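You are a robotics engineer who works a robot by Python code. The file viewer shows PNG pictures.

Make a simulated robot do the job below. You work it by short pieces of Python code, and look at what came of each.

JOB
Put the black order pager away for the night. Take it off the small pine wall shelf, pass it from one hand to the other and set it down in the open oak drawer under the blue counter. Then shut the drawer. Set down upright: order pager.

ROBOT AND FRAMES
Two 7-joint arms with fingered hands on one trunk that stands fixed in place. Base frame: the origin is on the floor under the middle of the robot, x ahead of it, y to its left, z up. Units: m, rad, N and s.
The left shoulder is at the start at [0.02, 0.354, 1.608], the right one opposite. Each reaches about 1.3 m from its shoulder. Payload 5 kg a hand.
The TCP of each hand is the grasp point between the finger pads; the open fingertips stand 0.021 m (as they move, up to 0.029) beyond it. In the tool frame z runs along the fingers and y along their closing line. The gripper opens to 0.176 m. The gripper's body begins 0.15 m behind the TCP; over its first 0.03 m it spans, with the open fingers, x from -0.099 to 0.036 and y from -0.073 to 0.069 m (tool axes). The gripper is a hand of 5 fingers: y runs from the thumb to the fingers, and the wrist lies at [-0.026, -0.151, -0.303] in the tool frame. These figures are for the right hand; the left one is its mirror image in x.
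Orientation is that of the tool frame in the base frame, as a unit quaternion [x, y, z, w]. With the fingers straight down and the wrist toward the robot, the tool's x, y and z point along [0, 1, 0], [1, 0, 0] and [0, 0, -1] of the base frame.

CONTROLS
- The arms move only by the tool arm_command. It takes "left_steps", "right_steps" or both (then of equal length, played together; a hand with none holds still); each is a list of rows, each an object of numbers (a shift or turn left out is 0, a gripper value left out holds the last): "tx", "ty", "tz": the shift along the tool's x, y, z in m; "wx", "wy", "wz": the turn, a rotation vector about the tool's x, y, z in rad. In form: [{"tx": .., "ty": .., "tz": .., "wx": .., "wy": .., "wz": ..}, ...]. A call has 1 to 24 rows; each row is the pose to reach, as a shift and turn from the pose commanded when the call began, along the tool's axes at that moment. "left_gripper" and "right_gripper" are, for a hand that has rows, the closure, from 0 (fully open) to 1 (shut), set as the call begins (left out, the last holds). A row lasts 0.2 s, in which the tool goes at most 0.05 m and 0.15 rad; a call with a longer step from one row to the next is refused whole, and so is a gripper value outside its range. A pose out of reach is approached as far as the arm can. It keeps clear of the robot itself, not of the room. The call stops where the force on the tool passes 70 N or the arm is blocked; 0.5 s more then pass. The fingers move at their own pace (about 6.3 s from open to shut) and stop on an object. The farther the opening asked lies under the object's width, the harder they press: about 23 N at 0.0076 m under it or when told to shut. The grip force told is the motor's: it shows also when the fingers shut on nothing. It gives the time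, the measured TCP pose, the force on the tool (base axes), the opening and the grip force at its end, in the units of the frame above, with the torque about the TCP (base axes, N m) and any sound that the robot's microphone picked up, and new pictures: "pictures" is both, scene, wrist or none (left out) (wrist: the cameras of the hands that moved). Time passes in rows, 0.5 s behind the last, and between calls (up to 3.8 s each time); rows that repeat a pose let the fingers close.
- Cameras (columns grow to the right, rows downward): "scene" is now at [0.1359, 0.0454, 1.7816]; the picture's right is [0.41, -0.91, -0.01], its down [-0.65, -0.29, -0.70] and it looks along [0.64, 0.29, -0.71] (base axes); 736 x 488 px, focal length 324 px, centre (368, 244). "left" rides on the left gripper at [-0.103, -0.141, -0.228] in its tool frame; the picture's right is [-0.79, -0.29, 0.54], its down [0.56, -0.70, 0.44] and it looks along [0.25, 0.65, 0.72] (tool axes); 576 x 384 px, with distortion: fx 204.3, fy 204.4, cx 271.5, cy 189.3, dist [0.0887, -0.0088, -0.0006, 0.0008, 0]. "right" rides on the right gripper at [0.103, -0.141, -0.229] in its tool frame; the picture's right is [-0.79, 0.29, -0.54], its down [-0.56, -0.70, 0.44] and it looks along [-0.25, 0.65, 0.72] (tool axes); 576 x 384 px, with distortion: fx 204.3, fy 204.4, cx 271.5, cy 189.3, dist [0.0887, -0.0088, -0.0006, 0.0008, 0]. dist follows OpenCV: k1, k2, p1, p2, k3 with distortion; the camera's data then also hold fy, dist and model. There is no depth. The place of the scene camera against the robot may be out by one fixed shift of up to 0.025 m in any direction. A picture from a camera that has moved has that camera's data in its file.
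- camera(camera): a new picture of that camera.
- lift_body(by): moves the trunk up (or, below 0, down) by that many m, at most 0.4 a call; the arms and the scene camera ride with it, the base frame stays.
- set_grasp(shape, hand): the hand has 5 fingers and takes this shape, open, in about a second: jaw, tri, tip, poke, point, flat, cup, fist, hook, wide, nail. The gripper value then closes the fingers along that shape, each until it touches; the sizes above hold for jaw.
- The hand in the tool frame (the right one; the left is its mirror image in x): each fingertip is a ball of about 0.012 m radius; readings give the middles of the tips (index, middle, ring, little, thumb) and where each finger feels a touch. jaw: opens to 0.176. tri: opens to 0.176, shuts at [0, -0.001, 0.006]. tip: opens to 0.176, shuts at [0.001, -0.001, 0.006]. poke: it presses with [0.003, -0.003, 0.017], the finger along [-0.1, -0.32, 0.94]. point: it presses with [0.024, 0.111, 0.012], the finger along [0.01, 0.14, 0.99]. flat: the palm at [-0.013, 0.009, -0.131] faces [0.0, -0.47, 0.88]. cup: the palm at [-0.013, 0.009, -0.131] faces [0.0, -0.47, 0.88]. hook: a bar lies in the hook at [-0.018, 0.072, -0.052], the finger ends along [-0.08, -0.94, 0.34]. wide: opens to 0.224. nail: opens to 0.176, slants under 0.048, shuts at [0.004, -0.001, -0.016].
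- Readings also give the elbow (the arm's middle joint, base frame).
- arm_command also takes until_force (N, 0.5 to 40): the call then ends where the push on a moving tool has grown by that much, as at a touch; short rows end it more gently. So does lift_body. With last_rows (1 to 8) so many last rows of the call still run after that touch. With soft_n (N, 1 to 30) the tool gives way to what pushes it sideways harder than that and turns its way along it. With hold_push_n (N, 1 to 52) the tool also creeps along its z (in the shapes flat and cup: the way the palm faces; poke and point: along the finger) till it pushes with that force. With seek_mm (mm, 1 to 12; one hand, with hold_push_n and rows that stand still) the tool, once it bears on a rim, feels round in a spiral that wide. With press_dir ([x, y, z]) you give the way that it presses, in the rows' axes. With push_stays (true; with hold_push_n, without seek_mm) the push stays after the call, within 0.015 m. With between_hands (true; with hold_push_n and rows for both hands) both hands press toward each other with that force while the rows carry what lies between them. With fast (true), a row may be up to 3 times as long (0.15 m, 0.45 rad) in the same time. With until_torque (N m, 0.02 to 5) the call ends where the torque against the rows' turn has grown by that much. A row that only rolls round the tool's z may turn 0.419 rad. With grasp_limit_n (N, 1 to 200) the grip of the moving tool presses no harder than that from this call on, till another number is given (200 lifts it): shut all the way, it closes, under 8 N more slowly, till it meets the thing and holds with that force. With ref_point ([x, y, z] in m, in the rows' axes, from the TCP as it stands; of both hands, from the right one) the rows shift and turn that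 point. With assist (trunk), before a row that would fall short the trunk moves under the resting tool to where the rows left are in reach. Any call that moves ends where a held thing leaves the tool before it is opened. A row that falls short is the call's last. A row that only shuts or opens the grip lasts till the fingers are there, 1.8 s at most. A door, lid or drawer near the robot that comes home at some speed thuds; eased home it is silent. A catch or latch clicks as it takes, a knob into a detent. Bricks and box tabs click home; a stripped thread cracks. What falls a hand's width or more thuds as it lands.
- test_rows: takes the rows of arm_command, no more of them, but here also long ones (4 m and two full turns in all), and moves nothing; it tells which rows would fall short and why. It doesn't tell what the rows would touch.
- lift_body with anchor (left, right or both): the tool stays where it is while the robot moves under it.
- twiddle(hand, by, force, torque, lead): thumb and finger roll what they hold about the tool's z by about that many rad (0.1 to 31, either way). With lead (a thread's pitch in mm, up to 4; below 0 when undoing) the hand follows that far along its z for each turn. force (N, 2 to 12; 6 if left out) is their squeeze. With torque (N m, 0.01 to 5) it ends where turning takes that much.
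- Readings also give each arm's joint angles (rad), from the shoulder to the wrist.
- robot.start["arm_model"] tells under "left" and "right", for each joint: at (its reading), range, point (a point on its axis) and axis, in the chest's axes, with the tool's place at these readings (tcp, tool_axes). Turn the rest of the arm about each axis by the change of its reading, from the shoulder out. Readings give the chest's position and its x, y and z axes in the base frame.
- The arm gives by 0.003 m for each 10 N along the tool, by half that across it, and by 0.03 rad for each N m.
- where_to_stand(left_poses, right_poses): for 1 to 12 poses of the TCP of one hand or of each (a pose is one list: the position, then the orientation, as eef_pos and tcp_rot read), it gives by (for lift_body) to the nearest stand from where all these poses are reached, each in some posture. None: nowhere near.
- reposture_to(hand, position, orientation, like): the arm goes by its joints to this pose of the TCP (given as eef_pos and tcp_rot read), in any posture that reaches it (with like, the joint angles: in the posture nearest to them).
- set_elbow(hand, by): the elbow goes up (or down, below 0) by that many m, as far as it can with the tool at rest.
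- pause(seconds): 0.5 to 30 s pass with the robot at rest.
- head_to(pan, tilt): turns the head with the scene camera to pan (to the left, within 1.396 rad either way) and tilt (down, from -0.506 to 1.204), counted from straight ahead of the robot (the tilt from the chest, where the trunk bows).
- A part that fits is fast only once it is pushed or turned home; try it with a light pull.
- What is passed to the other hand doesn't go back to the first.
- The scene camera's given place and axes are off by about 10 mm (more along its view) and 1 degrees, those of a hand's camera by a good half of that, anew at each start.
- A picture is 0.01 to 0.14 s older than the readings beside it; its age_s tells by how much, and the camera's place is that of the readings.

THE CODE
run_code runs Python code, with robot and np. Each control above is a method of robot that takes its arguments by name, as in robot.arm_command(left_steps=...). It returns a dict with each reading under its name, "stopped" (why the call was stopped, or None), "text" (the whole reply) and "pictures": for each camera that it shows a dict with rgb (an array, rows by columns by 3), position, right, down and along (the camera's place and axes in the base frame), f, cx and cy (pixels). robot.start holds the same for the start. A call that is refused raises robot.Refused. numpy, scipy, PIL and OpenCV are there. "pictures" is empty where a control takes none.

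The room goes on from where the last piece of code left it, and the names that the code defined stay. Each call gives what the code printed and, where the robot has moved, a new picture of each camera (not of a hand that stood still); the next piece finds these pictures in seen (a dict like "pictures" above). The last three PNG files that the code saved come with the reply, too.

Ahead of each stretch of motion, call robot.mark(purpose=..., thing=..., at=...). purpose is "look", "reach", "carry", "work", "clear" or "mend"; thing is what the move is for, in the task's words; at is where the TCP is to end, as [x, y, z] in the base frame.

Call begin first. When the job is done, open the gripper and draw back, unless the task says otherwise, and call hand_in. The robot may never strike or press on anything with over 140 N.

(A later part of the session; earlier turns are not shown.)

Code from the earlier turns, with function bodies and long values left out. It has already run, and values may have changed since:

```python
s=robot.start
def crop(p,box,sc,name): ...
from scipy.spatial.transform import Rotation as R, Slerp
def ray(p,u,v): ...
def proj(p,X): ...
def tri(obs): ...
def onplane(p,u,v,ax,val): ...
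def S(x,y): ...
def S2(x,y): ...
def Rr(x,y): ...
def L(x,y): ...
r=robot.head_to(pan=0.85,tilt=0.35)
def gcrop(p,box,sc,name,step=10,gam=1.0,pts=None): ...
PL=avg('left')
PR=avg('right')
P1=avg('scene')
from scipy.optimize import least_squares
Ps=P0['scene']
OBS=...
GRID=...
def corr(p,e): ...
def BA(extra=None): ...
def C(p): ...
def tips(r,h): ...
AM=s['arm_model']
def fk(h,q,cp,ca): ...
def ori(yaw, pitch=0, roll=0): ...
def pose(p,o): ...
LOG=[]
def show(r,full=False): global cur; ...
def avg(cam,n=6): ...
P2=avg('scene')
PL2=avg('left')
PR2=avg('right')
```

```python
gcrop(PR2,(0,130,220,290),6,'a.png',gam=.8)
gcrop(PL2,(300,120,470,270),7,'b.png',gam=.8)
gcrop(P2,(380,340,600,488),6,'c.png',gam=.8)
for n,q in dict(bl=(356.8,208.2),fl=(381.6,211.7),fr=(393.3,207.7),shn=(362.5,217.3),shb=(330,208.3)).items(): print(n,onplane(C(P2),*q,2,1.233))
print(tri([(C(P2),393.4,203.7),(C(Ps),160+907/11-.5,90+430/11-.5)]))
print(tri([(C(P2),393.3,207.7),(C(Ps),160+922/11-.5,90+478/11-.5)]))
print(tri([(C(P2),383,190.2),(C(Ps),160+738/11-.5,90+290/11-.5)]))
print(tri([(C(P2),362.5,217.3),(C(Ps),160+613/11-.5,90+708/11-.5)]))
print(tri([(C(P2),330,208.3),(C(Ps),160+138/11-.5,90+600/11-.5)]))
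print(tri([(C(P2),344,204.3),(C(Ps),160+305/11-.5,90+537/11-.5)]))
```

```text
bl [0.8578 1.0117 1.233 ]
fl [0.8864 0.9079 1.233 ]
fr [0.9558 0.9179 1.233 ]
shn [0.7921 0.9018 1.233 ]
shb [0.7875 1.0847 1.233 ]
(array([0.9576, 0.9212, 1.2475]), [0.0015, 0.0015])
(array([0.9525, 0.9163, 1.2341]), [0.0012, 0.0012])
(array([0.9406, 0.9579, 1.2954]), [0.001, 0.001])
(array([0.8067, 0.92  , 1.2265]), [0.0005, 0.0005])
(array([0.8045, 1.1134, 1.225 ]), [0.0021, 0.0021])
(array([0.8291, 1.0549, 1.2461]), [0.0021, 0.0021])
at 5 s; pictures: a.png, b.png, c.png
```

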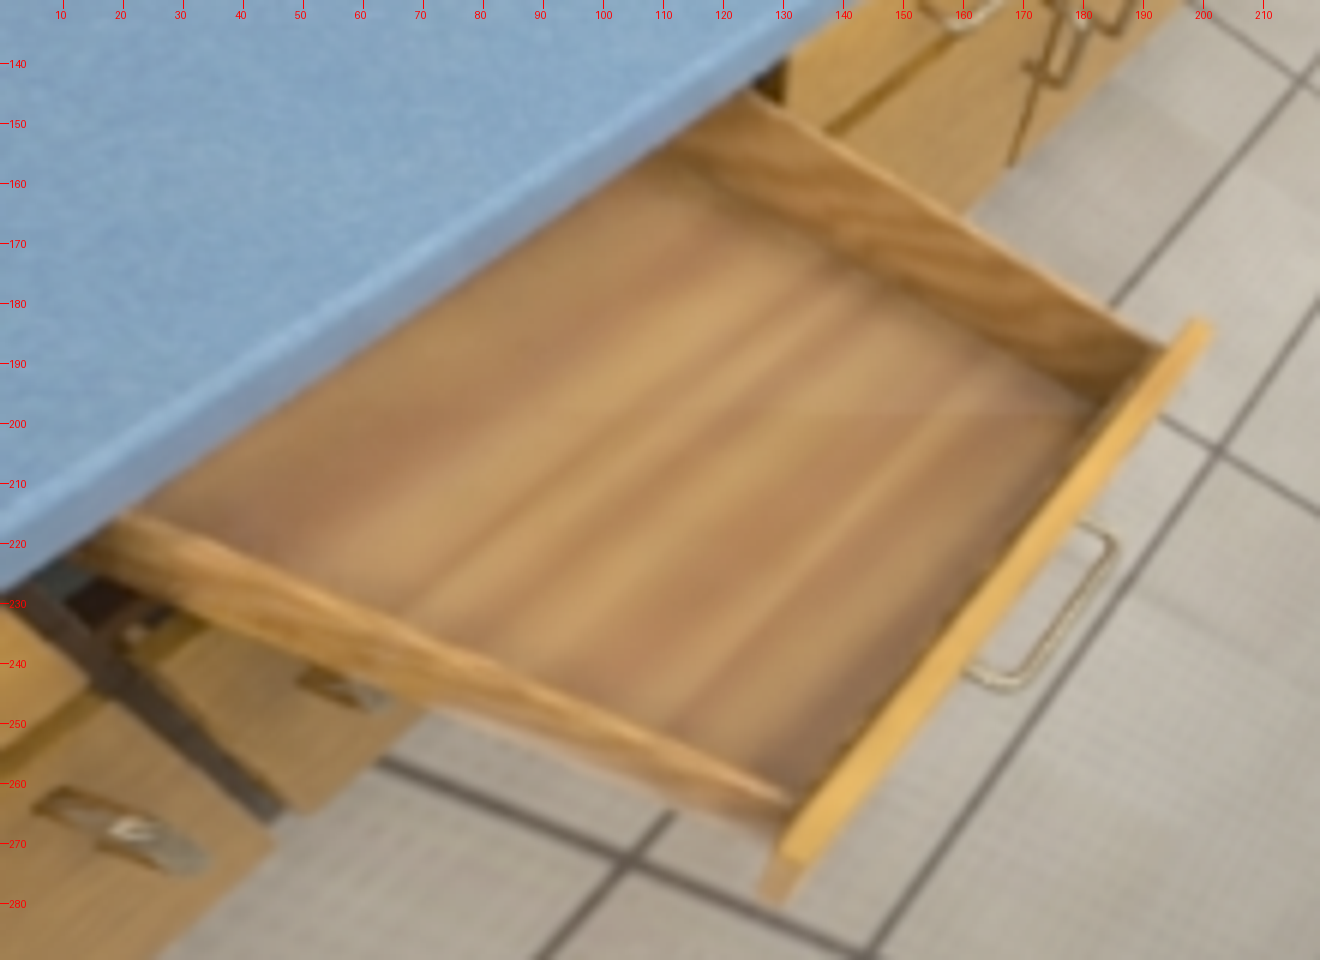

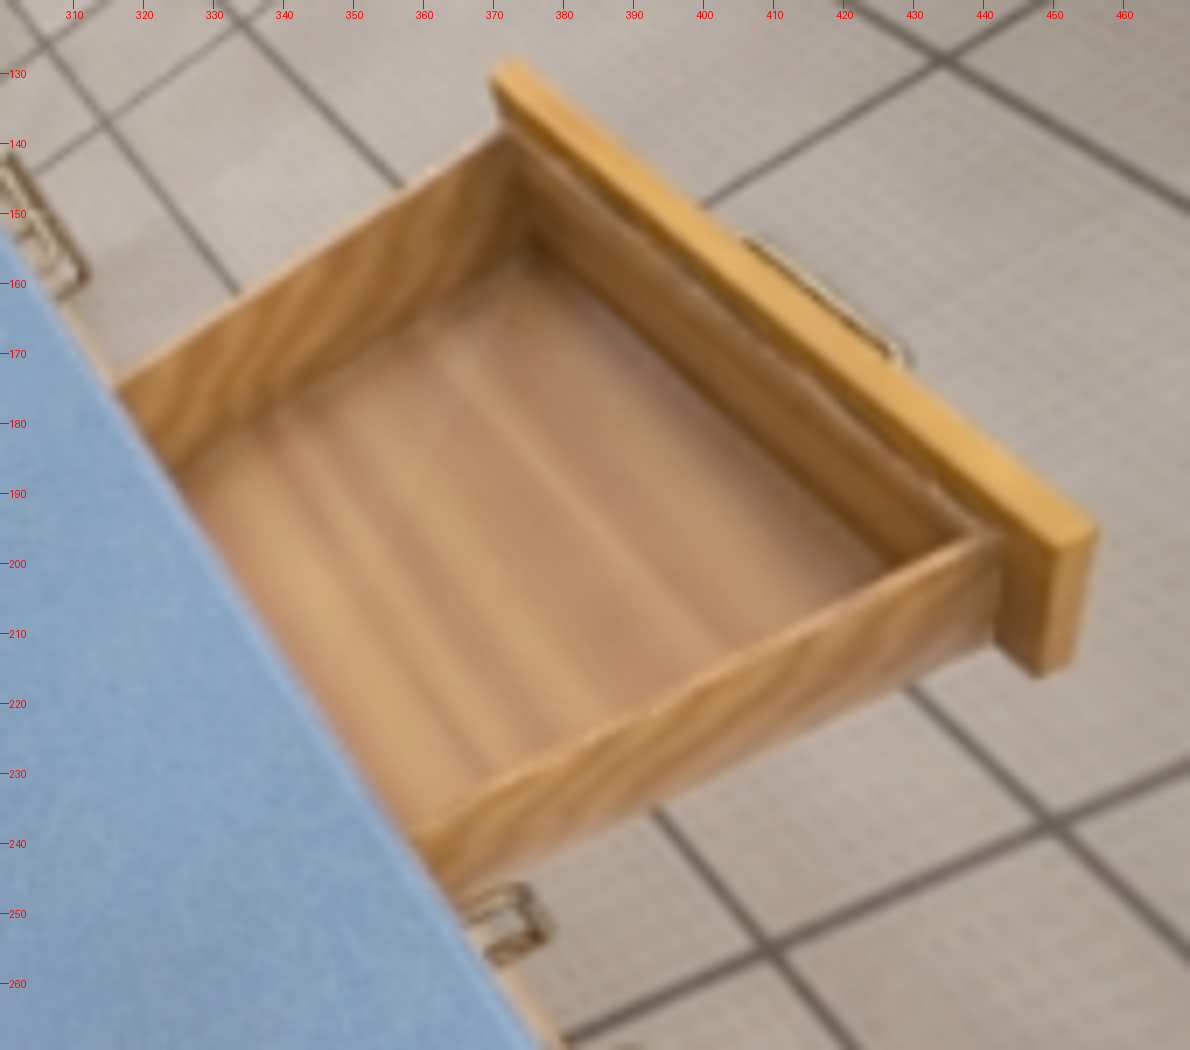

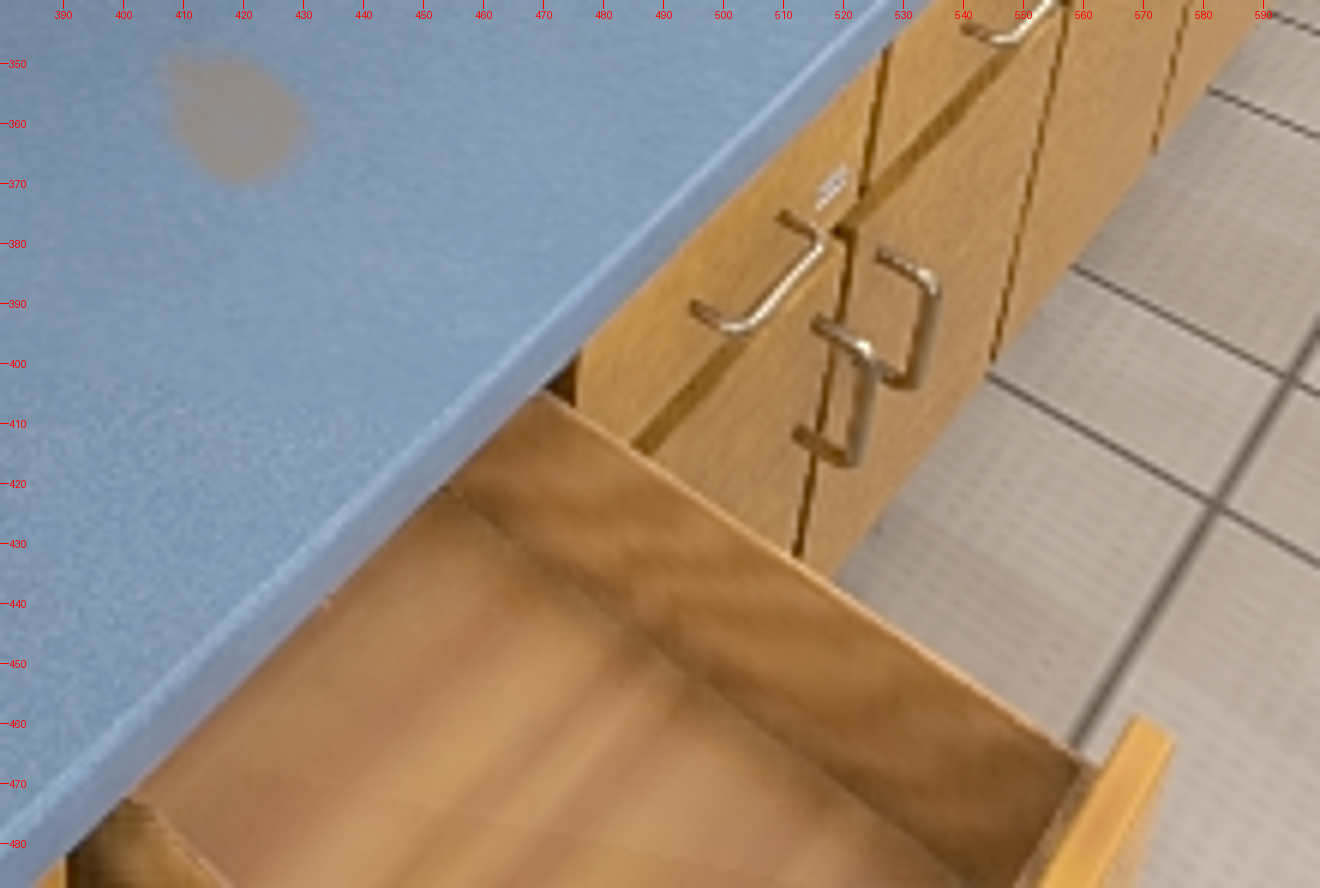

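```python
def A11(x,y): return (Ps,160+x/11-.5,90+y/11-.5)
OBS['d_ff']+=[(PR2,200,183.3),(PL2,371.3,129),(P2,572,460.3)]
OBS['d_fn']+=[(PR2,131.8,272.8),(PL2,453.3,196.5)]
OBS['d_fb']+=[(PR2,128,279.5),(PL2,450,215.5)]
OBS['d_sf']+=[(PR2,193.5,188),(PL2,371.5,137.5),(P2,561,467.5)]
OBS['d_sn']+=[(PR2,132.5,263.5),(PL2,441,196)]
OBS['d_fl']=[(PR2,183,197.5),(PL2,375.5,156),S(660,330)]
OBS['d_hf']+=[(PR2,185,220)]
OBS['d_hn']+=[(PR2,168,244),(PL2,428.5,170.5)]
OBS['c_stain']+=[(P2,419,359.5),(PR2,43.5,90.3)]
OBS['w_y']+=[(P2,481.3,167.3)]
OBS['w_p1']+=[(P2,510,168.7)];OBS['w_p2']+=[(P2,507.3,194.5)]
OBS['c_s1']+=[(P2,512,250)];OBS['c_s2']+=[(P2,569.5,265)]
OBS['c_box']+=[(P2,607.5,245)]
OBS['shn']=[(P2,362.5,217.3),A11(613,708)]
OBS['w_shnb']=[(P2,329.7,208.3),A11(138,600)]
OBS['p_frt']=[(P2,393.4,203.7),A11(907,430)]
OBS['p_frb']=[(P2,393.3,207.7),A11(922,478)]
OBS['p_scr']=[(P2,383,190.2),A11(738,290)]
GRID+=[((0,1/3),(PR2,104.3,272.8)),((1,0),(PR2,202.5,204.8)),((0,0),(PL2,449.8,237.3)),((0,1/3),(PL2,409.3,255.3)),((1,-2/3),(PL2,434.3,128)),((2,1/3),(P2,581.8,424.2))]
E,X=BA(lambda X:[(X['shn'][2]-X['shf'][2])/.001,(X['w_shnb'][2]-X['shf'][2])/.001,(X['p_frb'][2]-X['shf'][2])/.001,(X['shn'][1]-X['shf'][1])/.002])
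for n in X: print(n,X[n])
zs=X['shn'][2]
def wedge(w):
    x,y,yaw,W,D,H,h,t=w
    loc=dict(blb=(-W/2,D/2,0),blt=(-W/2,D/2,H),tl=(-W/2,D/2-t,H),flt=(-W/2,-D/2,h),flb=(-W/2,-D/2,0),brb=(W/2,D/2,0),brt=(W/2,D/2,H),tr=(W/2,D/2-t,H),frt=(W/2,-D/2,h),frb=(W/2,-D/2,0))
    return {k:np.array([x,y,zs])+R.from_euler('z',yaw).apply(v) for k,v in loc.items()}
WO=[('blb',(P2,356.8,208.2)),('blt',(P2,355.7,177.2)),('tl',(P2,358.8,176.6)),('flt',(P2,381.6,207.8)),('flb',(P2,381.6,211.7)),('tr',(P2,371.6,173.5)),('frt',(P2,393.4,203.7)),('frb',(P2,393.3,207.7)),('frt',A11(907,430)),('frb',A11(922,478))]
def fw(w):
    V=wedge(w);return np.concatenate([proj(C(p),V[k])[0]-[u,v] for k,(p,u,v) in WO])
o=least_squares(fw,[.91,.97,0,.07,.12,.11,.015,.01]);print(o.x,o.fun.reshape(-1,2))
print('counter edge',[onplane(C(P2),*q,2,.745) for q in [(380,479),(526,340)]],[onplane(C(PL2),*q,2,.745) for q in [(300,152),(377,269)]])
```

```text
cost 44.40283159026551 glob [0.5881 0.1237 0.6022 0.0007 1.102  0.7423]
{'scene': array([-0.0033, -0.0006, -0.0027,  0.0008, -0.003 ,  0.014 , -0.0146,
       -0.0043, -0.0037]), 'left': array([ 0.0016,  0.001 ,  0.0029,  0.0041,  0.0066, -0.0025]), 'right': array([ 0.0023, -0.0034, -0.0037, -0.0022,  0.0029, -0.0013])}
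w_f1 [1.4664 1.1018 1.4488]
w_f2 [1.6134 1.1013 1.4381]
w_f4 [1.6285 1.102  1.3624]
w_y [1.8718 1.1023 1.2739]
w_p1 [2.2269 1.1017 1.2256]
w_p2 [2.2336 1.1021 1.057 ]
w_blk [1.2892 1.1023 1.5168]
tag [1.1186 0.9139 1.6147]
cab [1.2555 0.9264 1.6048]
c_s1 [2.0839 0.9508 0.7422]
c_s2 [2.0811 0.6159 0.7421]
c_box [2.5918 0.5601 0.7427]
c_stain [0.8516 0.6886 0.742 ]
d_ff [0.8938 0.2022 0.6917]
d_fn [0.5309 0.2018 0.6882]
d_fb [0.532  0.2003 0.54  ]
d_sf [0.8748 0.2164 0.6676]
d_sn [0.5536 0.2157 0.669 ]
d_fl [0.8556 0.2315 0.5817]
d_hf [0.7601 0.1661 0.6245]
d_hn [0.6577 0.1667 0.6264]
table [ 1.0508 -0.2564  0.7391]
teal [ 0.6392 -0.4286  0.9574]
w_shb [1.3925 1.1031 1.2317]
shf [1.3931 0.9114 1.2315]
rod [1.1591 1.069  0.7584]
shn [0.8001 0.9114 1.2315]
w_shnb [0.796  1.1017 1.2314]
p_frt [0.9544 0.9173 1.2501]
p_frb [0.9585 0.9215 1.2317]
p_scr [0.9371 0.9535 1.298 ]
[0.9132 0.9725 0.1824 0.0737 0.1149 0.1183 0.0162 0.0154] [[ 0.0953 -0.1403]
 [ 0.0065 -0.7482]
 [ 0.1525  0.1773]
 [-0.0981  0.1309]
 [-0.0526  0.6672]
 [-0.2268  0.5887]
 [-0.2536  0.0983]
 [-0.165   0.3566]
 [ 0.2279 -0.3043]
 [ 0.1681 -0.4284]]
counter edge [array([0.4662, 0.4793, 0.745 ]), array([1.2277, 0.4789, 0.745 ])] [array([0.9689, 0.4761, 0.745 ]), array([0.4353, 0.4747, 0.745 ])]
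at 5 s; pictures: none, as the robot has not moved
```

```python
WP=o.x.copy()
robot.mark(purpose='reach',thing='black order pager',at=[0.92,0.935,1.265])
show(robot.set_grasp(shape='tri',hand='left'))
print(cur['left_fingertips'])
for h in ('left','right'):
    o_=fk(h,cur[h+'_joint angles'],np.array(cur['chest position']),cur['chest axes']);print(o_[0]-cur[h+'_eef_pos'],o_[2][3]-cur[h+'_elbow'])
P3=avg('scene');PL3=avg('left')
gcrop(C(P3),(190,120,430,370),4,'a.png',gam=.6,pts=tips(cur,'left'),step=20)
gcrop(C(PL3),(100,100,340,350),4,'b.png',gam=.6,pts=tips(cur,'left'),step=20)
```

```text
t 6.4 stopped None
left [0.4397, 0.5483, 1.1616] [0.704, 0.71, -0.002, 0.002] F [-1.3, 0.0, 1.0] T [0.06, 0.0, 0.02] open 0.174 grip 0.1 
   q [0.911, 2.145, -0.59, 2.529, 1.663, -0.93, 0.705] elb [-0.1413, 0.785, 1.4954]
right [0.5566, 0.072, 1.2019] [0.707, 0.707, -0.001, 0.001] F [-0.8, -0.4, -0.4] T [0.01, -0.01, 0.02] open 0.1757 grip 0.1 
   q [2.0, 0.171, -1.456, 2.023, -1.784, 1.747, -1.326] elb [0.4898, -0.402, 1.4981]
chest [0.0283, 0.0008, 1.3075] [0.9985, -0.0002, -0.0548] [-0.466, 0.335]
[[-0.0147, 0.1001, 0.0058], [0.0148, 0.1006, 0.0077], [0.0436, -0.0135, -0.0898], [0.0643, -0.0171, -0.0996], [-0.0004, -0.1011, 0.0034]]
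[-0.0222 -0.0002  0.0073] [-0.0075 -0.     -0.0003]
[-0.0217  0.0011  0.0085] [-0.005  -0.0006  0.0025]
at 6 s; pictures: scene, a.png, b.png
```

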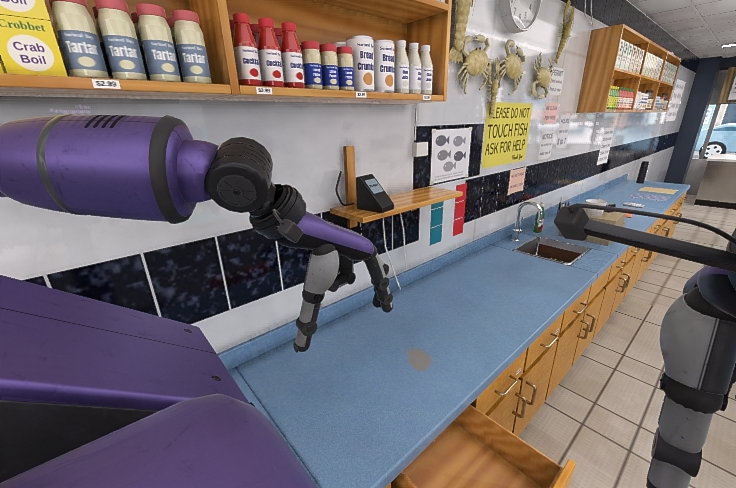

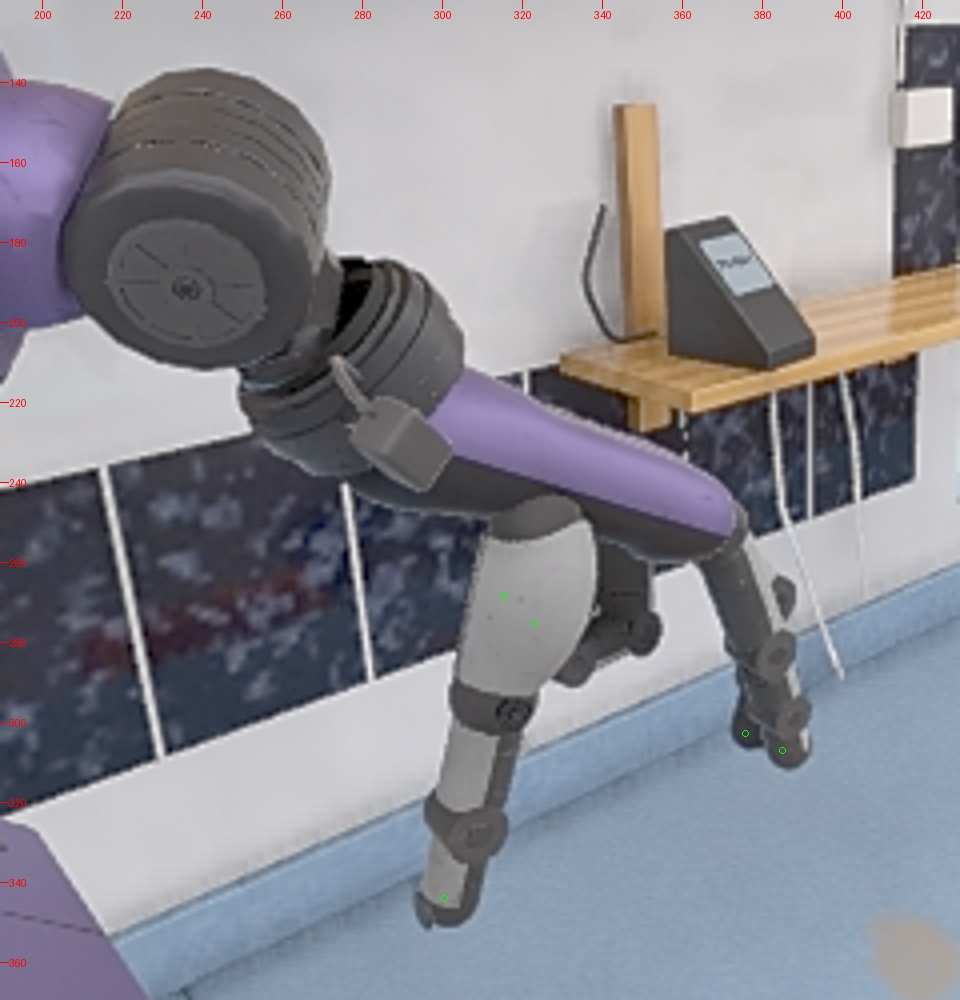

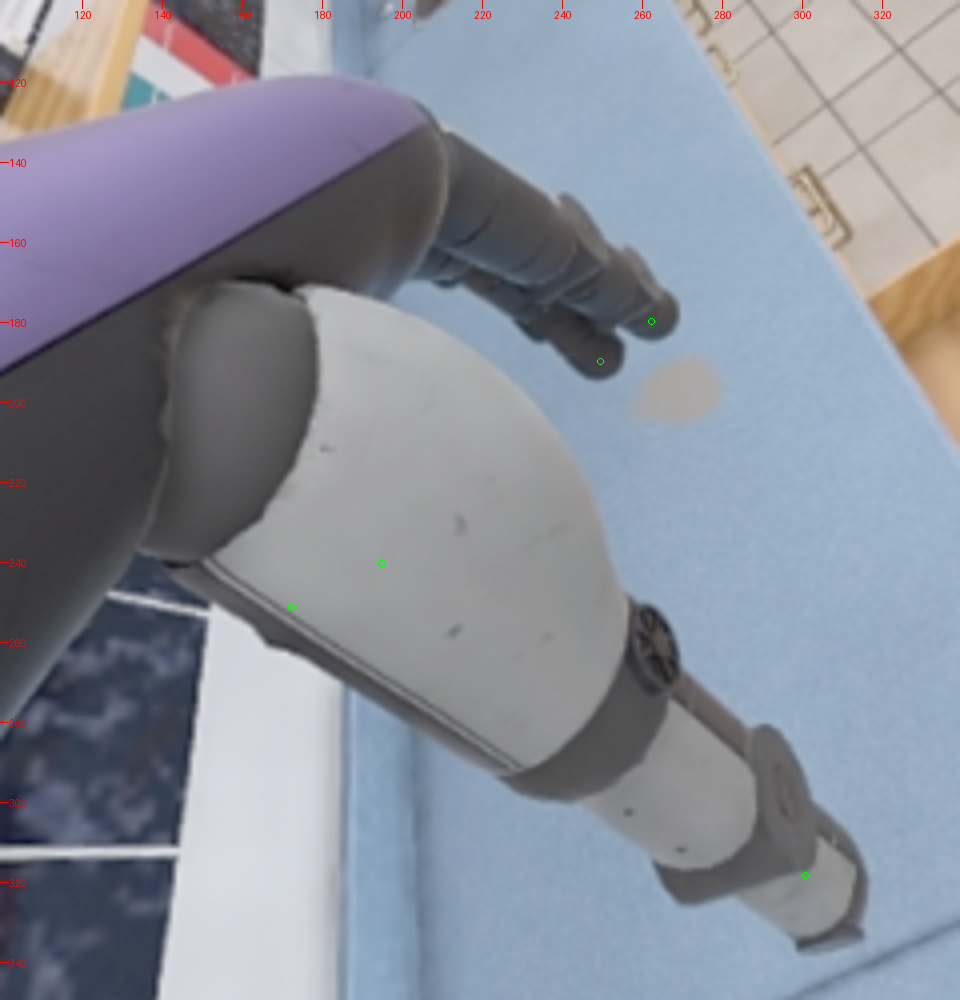

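```python
def getp(h,r=None):
    r=r or cur;return np.array(r[h+'_eef_pos'],float),R.from_quat(r[h+'_tcp_rot'])
CMD={'left':(np.array([0.44,0.5483,1.1618]),ori(0)),'right':(np.array([0.557,0.0723,1.2021]),ori(0))}
def rows(h,poses):
    p0,R0=CMD[h];out=[]
    for p,Rr_ in poses:
        t=R0.inv().apply(p-p0);w=(R0.inv()*Rr_).as_rotvec()
        out.append(dict(zip(('tx','ty','tz','wx','wy','wz'),map(float,np.r_[t,w]))))
    return out
from math import comb
def ease(n,a=.25):
    t=(np.arange(n)+.5)/n;v=np.minimum(1,np.minimum(t,1-t)/a);return np.cumsum(v)/v.sum()
def bez(ctrl,u):
    k=len(ctrl)-1;return sum(comb(k,i)*u**i*(1-u)**(k-i)*np.array(c,float) for i,c in enumerate(ctrl))
def path(A,B,n,via=(),a=.25):
    w=(A[1].inv()*B[1]).as_rotvec()
    return [(bez([A[0],*via,B[0]],u),A[1]*R.from_rotvec(w*u)) for u in ease(n,a)]
def steps(A,ps):
    q=[A]+ps;return max(np.linalg.norm(b[0]-a[0]) for a,b in zip(q,q[1:])),max((a[1].inv()*b[1]).magnitude() for a,b in zip(q,q[1:]))
TOFF=np.array([0,0.018,0.008])
def sim(h,q,poses,cp=None,ca=None,verbose=3):
    cp=np.array(cur['chest position']) if cp is None else cp;ca=cur['chest axes'] if ca is None else ca
    q=np.array(q,float);rg=np.array(AM[h]['range']);mid=rg.mean(1);half=(rg[:,1]-rg[:,0])/2
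    for k,(p,Rt) in enumerate(poses):
        for it in range(30):
            P,M,pts,axs=fk(h,q,cp,ca);P=P+M@TOFF
            e=np.r_[p-P,.3*(Rt*R.from_matrix(M).inv()).as_rotvec()]
            J=np.vstack([np.cross(axs,P-pts).T,.3*axs.T])
            Ji=J.T@np.linalg.inv(J@J.T+1e-4*np.eye(6))
            dq=Ji@e
            if it<8: dq+=(np.eye(7)-Ji@J)@(-.03*((q-mid)/half)**5)
            q=np.clip(q+np.clip(dq,-.2,.2),rg[:,0],rg[:,1])
        if verbose and (k%verbose==verbose-1 or k==len(poses)-1): print(k,'err %.3f'%np.linalg.norm(e),q.round(2),'elb',pts[3].round(2),'wr',pts[5].round(2))
    return q
def RL(th):
    t=np.radians(th);return R.from_matrix(np.array([[0,np.sin(t),np.cos(t)],[1,0,0],[0,np.cos(t),-np.sin(t)]]).T)
def RR(th):
    return RL(th)*R.from_euler('z',np.pi)
def inpager(org,yaw,u,w,Rt,back=0.012,x=0):
    # org: middle of the pager's back bottom edge
    Rp=R.from_euler('z',yaw) if np.isscalar(yaw) else yaw;Rt=Rp*Rt
    return np.array(org)+Rp.apply([x,-u,w])-Rt.apply([0,0,back]),Rt
V=wedge(WP);ORG=(V['blb']+V['brb'])/2;YAW=WP[2]
G=inpager(ORG,YAW,.071,.033,RL(30));PRE=inpager(ORG,YAW,.071,.033,RL(30),back=.10)
print(G[0],PRE[0])
pa=path(CMD['left'],PRE,20,via=[[.72,.62,1.31]]);print(steps(CMD['left'],pa))
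q=sim('left',cur['left_joint angles'],pa)
print(robot.test_rows(left_steps=rows('left',pa+[G]))['text'])
q=sim('left',q,[G])
for yw in (-100,-120):
    H=inpager([.72,.25,1.0],np.radians(yw),.071,.033,RL(30));HR=inpager([.72,.25,1.0],np.radians(yw),.03,.068,RR(115))
    print(yw,H[0]);pb=path(PRE,H,18)
    sim('left',q,pb);sim('right',cur['right_joint angles'],path(CMD['right'],HR,12))
    print(robot.test_rows(left_steps=rows('left',pa[3::4]+[G,PRE]+pb[1::2]))['text'])
```

```text
[0.9176 0.949  1.2705] [0.9314 0.8741 1.3145]
(np.float64(0.04197822301825686), 0.07076693062653751)
2 err 0.000 [ 0.77  2.02 -0.38  2.45  1.61 -1.09  0.75] elb [-0.08  0.81  1.48] wr [0.31 0.56 1.49]
5 err 0.000 [ 0.19  2.01  0.18  2.26  1.51 -1.23  0.76] elb [0.03 0.8  1.53] wr [0.41 0.54 1.53]
8 err 0.000 [-0.14  2.23  0.35  2.01  1.46 -1.19  0.7 ] elb [0.12 0.74 1.61] wr [0.52 0.52 1.56]
11 err 0.000 [-0.37  2.36  0.43  1.75  1.36 -1.2   0.6 ] elb [0.2  0.7  1.63] wr [0.63 0.52 1.56]
14 err 0.000 [-0.6   2.45  0.49  1.46  1.23 -1.19  0.48] elb [0.29 0.66 1.61] wr [0.73 0.55 1.53]
17 err 0.000 [-0.77  2.49  0.54  1.22  1.12 -1.16  0.39] elb [0.34 0.64 1.57] wr [0.8  0.58 1.5 ]
19 err 0.000 [-0.82  2.49  0.58  1.17  1.08 -1.17  0.36] elb [0.36 0.64 1.55] wr [0.81 0.59 1.49]
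every row is in reach
left fingertips at the last pose, as now bent (base frame): [[1.011, 0.97, 1.253], [1.008, 0.985, 1.278], [0.909, 0.896, 1.353], [0.905, 0.897, 1.375], [0.812, 0.938, 1.267]]
0 err 0.000 [-0.85  2.4   0.55  1.15  1.02 -1.08  0.36] elb [0.34 0.68 1.52] wr [0.8  0.67 1.45]
-100 [0.6398 0.2641 1.039 ]
2 err 0.000 [-0.74  2.38  0.6   1.43  0.96 -1.16  0.41] elb [0.31 0.68 1.56] wr [0.75 0.57 1.47]
5 err 0.000 [-0.57  2.17  0.55  1.92  0.73 -1.06  0.44] elb [0.22 0.76 1.53] wr [0.6  0.52 1.42]
8 err 0.000 [-0.48  1.96  0.47  2.24  0.53 -0.85  0.34] elb [0.16 0.81 1.47] wr [0.49 0.51 1.35]
11 err 0.000 [-0.47  1.83  0.37  2.39  0.39 -0.55  0.18] elb [0.12 0.83 1.42] wr [0.42 0.5  1.29]
14 err 0.000 [-0.67  1.85  0.43  2.41  0.19 -0.25  0.16] elb [0.15 0.83 1.4 ] wr [0.41 0.49 1.24]
17 err 0.000 [-0.81  1.88  0.52  2.4   0.07 -0.15  0.2 ] elb [0.17 0.82 1.39] wr [0.42 0.47 1.22]
2 err 0.000 [ 1.97  0.24 -1.51  1.98 -1.79  1.49 -1.58] elb [ 0.49 -0.44  1.48] wr [0.44 0.02 1.5 ]
5 err 0.000 [ 1.79  0.28 -1.48  1.76 -1.68  1.15 -2.21] elb [ 0.51 -0.45  1.4 ] wr [ 0.58 -0.    1.45]
8 err 0.010 [ 1.54  0.11 -1.29  1.3  -1.4   1.19 -3.  ] elb [ 0.52 -0.37  1.28] wr [0.74 0.03 1.39]
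11 err 0.141 [ 1.38 -0.16 -0.92  0.87 -1.57  1.5  -3.  ] elb [ 0.51 -0.25  1.22] wr [0.82 0.06 1.35]
every row is in reach
left fingertips at the last pose, as now bent (base frame): [[0.62, 0.166, 1.028], [0.636, 0.164, 1.053], [0.586, 0.289, 1.126], [0.588, 0.291, 1.148], [0.659, 0.364, 1.04]]
-120 [0.6495 0.2907 1.039 ]
2 err 0.000 [-0.73  2.37  0.6   1.44  0.95 -1.14  0.4 ] elb [0.31 0.69 1.55] wr [0.75 0.57 1.47]
5 err 0.000 [-0.53  2.09  0.53  1.93  0.71 -0.95  0.35] elb [0.2  0.78 1.51] wr [0.59 0.55 1.42]
8 err 0.000 [-0.35  1.82  0.37  2.18  0.67 -0.62  0.01] elb [0.11 0.83 1.42] wr [0.48 0.57 1.35]
11 err 0.000 [-0.15  1.87 -0.01  2.23  1.01 -0.09 -0.54] elb [0.09 0.83 1.45] wr [0.46 0.59 1.29]
14 err 0.000 [-0.45  2.19 -0.01  2.15  0.87  0.48 -0.54] elb [0.2  0.76 1.55] wr [0.49 0.58 1.24]
17 err 0.000 [-0.58  2.23  0.08  2.11  0.74  0.59 -0.51] elb [0.23 0.75 1.54] wr [0.51 0.56 1.22]
2 err 0.000 [ 1.98  0.23 -1.52  1.98 -1.8   1.51 -1.5 ] elb [ 0.49 -0.43  1.49] wr [0.43 0.03 1.49]
5 err 0.000 [ 1.82  0.26 -1.52  1.82 -1.78  1.18 -1.94] elb [ 0.51 -0.45  1.41] wr [0.54 0.01 1.45]
8 err 0.000 [ 1.64  0.19 -1.45  1.49 -1.53  1.   -2.58] elb [ 0.52 -0.41  1.33] wr [0.68 0.02 1.39]
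11 err 0.000 [ 1.53  0.08 -1.35  1.24 -1.39  1.05 -2.96] elb [ 0.52 -0.36  1.28] wr [0.75 0.04 1.35]
every row is in reach
left fingertips at the last pose, as now bent (base frame): [[0.597, 0.205, 1.027], [0.611, 0.198, 1.053], [0.607, 0.332, 1.125], [0.609, 0.334, 1.148], [0.701, 0.377, 1.04]]
at 6 s; pictures: scene
```

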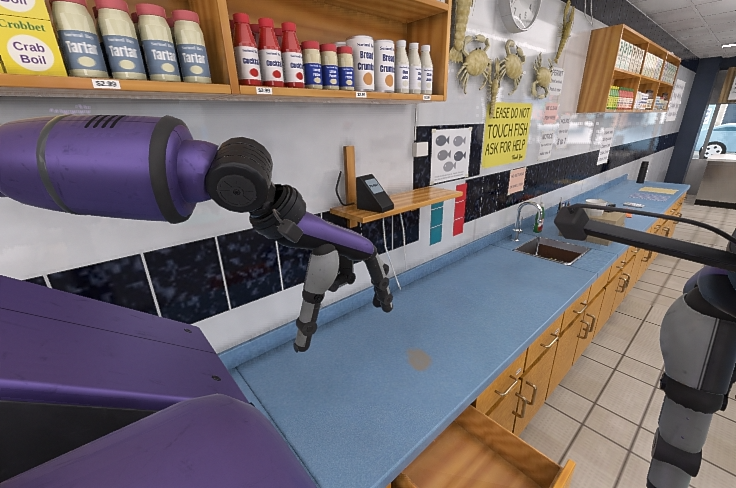

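```python
def totool(h,Xw,r=None):
    p,Rt=getp(h,r);return Rt.inv().apply(Xw-p)
for n,(u,v,xt) in dict(iMCP=(368,257,-.015),iPIP=(383.5,283,-.02),iDIP=(387.5,299.5,-.02),tb=(322,255,-.015),tM=(313,297,-.005),tI=(308,327,-.005),rPIP=(350,277.5,.045),rDIP=(333,286,.045),fl=(280,216,.026),wr=(238,175,.026)).items():
    print(n,totool('left',onplane(C(P3),u,v,1,cur['left_eef_pos'][1]+xt)))
cpl=np.array([0.03,0,1.0])
for thR in (90,100,110):
  for yw in (-120,-135,-150):
    HR=inpager([.70,.25,1.0],np.radians(yw),.03,.068,RR(thR))
    q=sim('right',cur['right_joint angles'],path(CMD['right'],HR,8),verbose=0)
    DR=inpager([.74,.31,.575],np.radians(yw),.03,.068,RR(thR))
    print(thR,yw,q.round(2),end=' | ')
    sim('right',q,path((HR[0]-[0,0,.3],HR[1]),DR,5),cp=cpl,verbose=9)
    print('    ',robot.where_to_stand(right_poses=[pose(*DR)])['text'])
```

```text
iMCP [-0.0162  0.054  -0.1266]
iPIP [-0.0211  0.0901 -0.0589]
iDIP [-0.0209  0.1015 -0.0153]
tb [-0.0155 -0.0495 -0.161 ]
tM [-0.0049 -0.0688 -0.083 ]
tI [-0.0044 -0.0848 -0.0277]
rPIP [ 0.0442  0.0538 -0.0616]
rDIP [ 0.0446  0.0089 -0.0577]
fl [ 0.0255 -0.0972 -0.232 ]
wr [ 0.0256 -0.1538 -0.3047]
90 -120 [ 1.76  0.06 -1.59  1.51 -1.7   0.99 -2.65] | 4 err 0.000 [ 1.64 -0.09 -1.69  1.28 -1.75  0.86 -2.72] elb [ 0.52 -0.28  1.01] wr [0.65 0.17 0.97]
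     by: -0.4
90 -135 [ 1.81  0.01 -1.63  1.54 -1.84  1.06 -2.28] | 4 err 0.000 [ 1.69 -0.13 -1.74  1.31 -1.92  0.93 -2.31] elb [ 0.52 -0.25  1.03] wr [0.62 0.19 0.97]
     by: -0.4
90 -150 [ 1.86 -0.05 -1.67  1.52 -1.91  1.17 -1.96] | 4 err 0.000 [ 1.72 -0.2  -1.78  1.29 -2.    1.05 -1.99] elb [ 0.51 -0.22  1.04] wr [0.59 0.23 0.97]
     by: -0.4
100 -120 [ 1.67  0.09 -1.5   1.44 -1.58  0.99 -2.76] | 4 err 0.000 [ 1.55 -0.06 -1.57  1.19 -1.62  0.88 -2.88] elb [ 0.52 -0.29  0.97] wr [0.7  0.14 0.96]
     by: -0.4
100 -135 [ 1.73  0.08 -1.57  1.52 -1.76  0.99 -2.33] | 4 err 0.000 [ 1.61 -0.06 -1.67  1.29 -1.82  0.86 -2.4 ] elb [ 0.52 -0.29  1.  ] wr [0.66 0.15 0.96]
     by: -0.4
100 -150 [ 1.79  0.04 -1.62  1.56 -1.9   1.07 -1.95] | 4 err 0.000 [ 1.66 -0.1  -1.72  1.34 -1.99  0.94 -1.98] elb [ 0.52 -0.27  1.02] wr [0.62 0.18 0.96]
     by: -0.3
110 -120 [ 1.58  0.1  -1.41  1.36 -1.46  1.02 -2.86] | 4 err 0.007 [ 1.44 -0.06 -1.43  1.09 -1.52  0.95 -3.  ] elb [ 0.52 -0.29  0.92] wr [0.75 0.11 0.94]
     by: -0.4
110 -135 [ 1.64  0.14 -1.5   1.5  -1.67  0.93 -2.41] | 4 err 0.000 [ 1.53 -0.01 -1.58  1.26 -1.7   0.81 -2.52] elb [ 0.52 -0.31  0.96] wr [0.69 0.12 0.94]
     by: -0.4
110 -150 [ 1.7   0.13 -1.57  1.59 -1.89  0.97 -1.95] | 4 err 0.000 [ 1.58 -0.02 -1.67  1.37 -1.96  0.83 -2.  ] elb [ 0.53 -0.31  0.98] wr [0.65 0.13 0.94]
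     by: -0.3
at 6 s; pictures: scene
```

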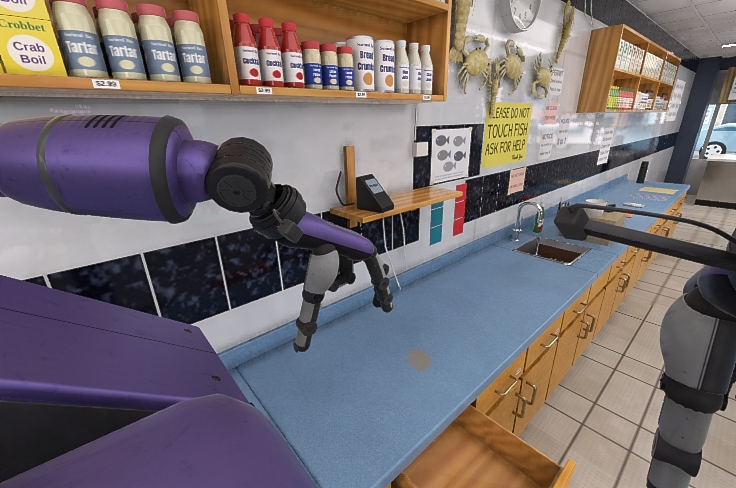

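```python
def hand(h,op):
    y=op/2+.012;k=(.1-y)/.05
    zt=.007+.009*min(k,1)
    caps={}
    for n,x in (('i',-.015),('m',.015)):
        xm=x-.003
        pts=[(xm,.054,-.126),(xm,y-.01+.025*k,-.058+.005*k),(x,y+.002+.006*k,zt-.021),(x,y,zt)]
        for j in range(3): caps[n+str(j)]=(pts[j],pts[j+1],[.016,.015,.012][j])
    pts=[(-.008,-.05,-.15),(-.003,-.069+.02*k,-.083),(0,-y+.014-.012*k,-.028+.008*k),(0,-y,zt-.003)]
    for j in range(3): caps['t'+str(j)]=(pts[j],pts[j+1],[.03,.018,.015][j])
    for n,x,dz in (('r',.045,0),('l',.075,-.012)):
        pts=[(x,.054,-.126+dz),(x,.054,-.06+dz),(x,.009,-.056+dz),(x-.003,-.014,-.09+dz)]
        for j in range(3): caps[n+str(j)]=(pts[j],pts[j+1],.016)
    for j,x in enumerate((-.012,.03,.075)): caps['p'+str(j)]=((x,.045,-.135),(.026+(x-.026)*.5,-.07,-.205),.026)
    caps['w']=((.026,-.09,-.225),(.026,-.151,-.303),.055)
    caps['c']=((-.103,-.145,-.235),(.02,-.11,-.25),.025)
    m=np.array([1 if h=='left' else -1,1,1])
    P=[];Rad=[];N=[]
    for n,(a,b,r_) in caps.items():
        for t in np.linspace(0,1,8): P.append(m*(np.array(a)*(1-t)+np.array(b)*t));Rad.append(r_);N.append(n)
    return np.array(P),np.array(Rad),N
def hh(A,B,ol,orr):
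    a,ra,na=hand('left',ol);b,rb,nb=hand('right',orr)
    a=A[0]+A[1].apply(a);b=B[0]+B[1].apply(b)
    d=np.linalg.norm(a[:,None]-b[None],axis=2)-ra[:,None]-rb[None]
    i,j=np.unravel_index(d.argmin(),d.shape);return round(float(d.min()),4),na[i],nb[j]
def margins(u,w,th):
    t=np.radians(th);out=[]
    for x in (-.015,0,.015):
        uu,ww=u-x*np.sin(t),w+x*np.cos(t);out.append(round(float(min(uu,ww,(.132-uu-ww)/1.414)),4))
    return out
for thL,uL,wL in ((20,.068,.033),(30,.071,.032),(40,.073,.031)):
  for thR,uR,wR in ((95,.029,.068),(110,.029,.072),(125,.028,.072)):
    A=inpager([0,0,0],0,uL,wL,RL(thL),.015);B=inpager([0,0,0],0,uR,wR,RR(thR),.015)
    print(thL,thR,margins(uL,wL,thL),margins(uR,wR,thR),hh(A,B,.074,.074),hh(A,B,.074,.11),hh(A,B,.11,.074))
print('teal',[onplane(C(Ps),*q,2,.957) for q in [(572,370),(610,334),(690,380),(711,430),(670,458),(600,425)]])
gcrop(Ps,(500,280,736,488),5,'a.png',step=20)
gcrop(PR2,(220,230,440,384),5,'b.png',step=20)
gcrop(PR,(200,215,420,384),5,'c.png',step=20)
```

```text
20 95 [0.0189, 0.0219, 0.0156] [0.0133, 0.0248, 0.0141] (0.0134, 'm2', 't2') (0.0191, 'm2', 't2') (0.0189, 'm2', 't2')
20 110 [0.0189, 0.0219, 0.0156] [0.0083, 0.0219, 0.0149] (0.0162, 'm2', 't2') (0.0222, 'm2', 't2') (0.0213, 'm2', 't2')
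20 125 [0.0189, 0.0219, 0.0156] [0.0079, 0.0226, 0.0157] (0.0172, 'm2', 't2') (0.0234, 'm2', 't2') (0.0223, 'm2', 't2')
30 95 [0.019, 0.0205, 0.0166] [0.0133, 0.0248, 0.0141] (0.0153, 'm2', 't2') (0.021, 'm2', 't2') (0.0202, 'm2', 't2')
30 110 [0.019, 0.0205, 0.0166] [0.0083, 0.0219, 0.0149] (0.0182, 'm2', 't2') (0.0241, 'm2', 't2') (0.0227, 'm2', 't2')
30 125 [0.019, 0.0205, 0.0166] [0.0079, 0.0226, 0.0157] (0.0192, 'm2', 't2') (0.0253, 'm2', 't2') (0.0236, 'm2', 't2')
40 95 [0.0195, 0.0198, 0.0185] [0.0133, 0.0248, 0.0141] (0.017, 'm2', 't2') (0.0226, 'm2', 't2') (0.0211, 'm2', 't2')
40 110 [0.0195, 0.0198, 0.0185] [0.0083, 0.0219, 0.0149] (0.0199, 'm2', 't2') (0.0258, 'm2', 't2') (0.0237, 'm2', 't2')
40 125 [0.0195, 0.0198, 0.0185] [0.0079, 0.0226, 0.0157] (0.0208, 'm2', 't2') (0.0269, 'm2', 't2') (0.0246, 'm2', 't2')
teal [array([ 0.6445, -0.2786,  0.957 ]), array([ 0.7957, -0.3741,  0.957 ]), array([ 0.7318, -0.5449,  0.957 ]), array([ 0.6178, -0.562 ,  0.957 ]), array([ 0.5189, -0.4686,  0.957 ]), array([ 0.531 , -0.3366,  0.957 ])]
at 6 s; pictures: a.png, b.png, c.png
```

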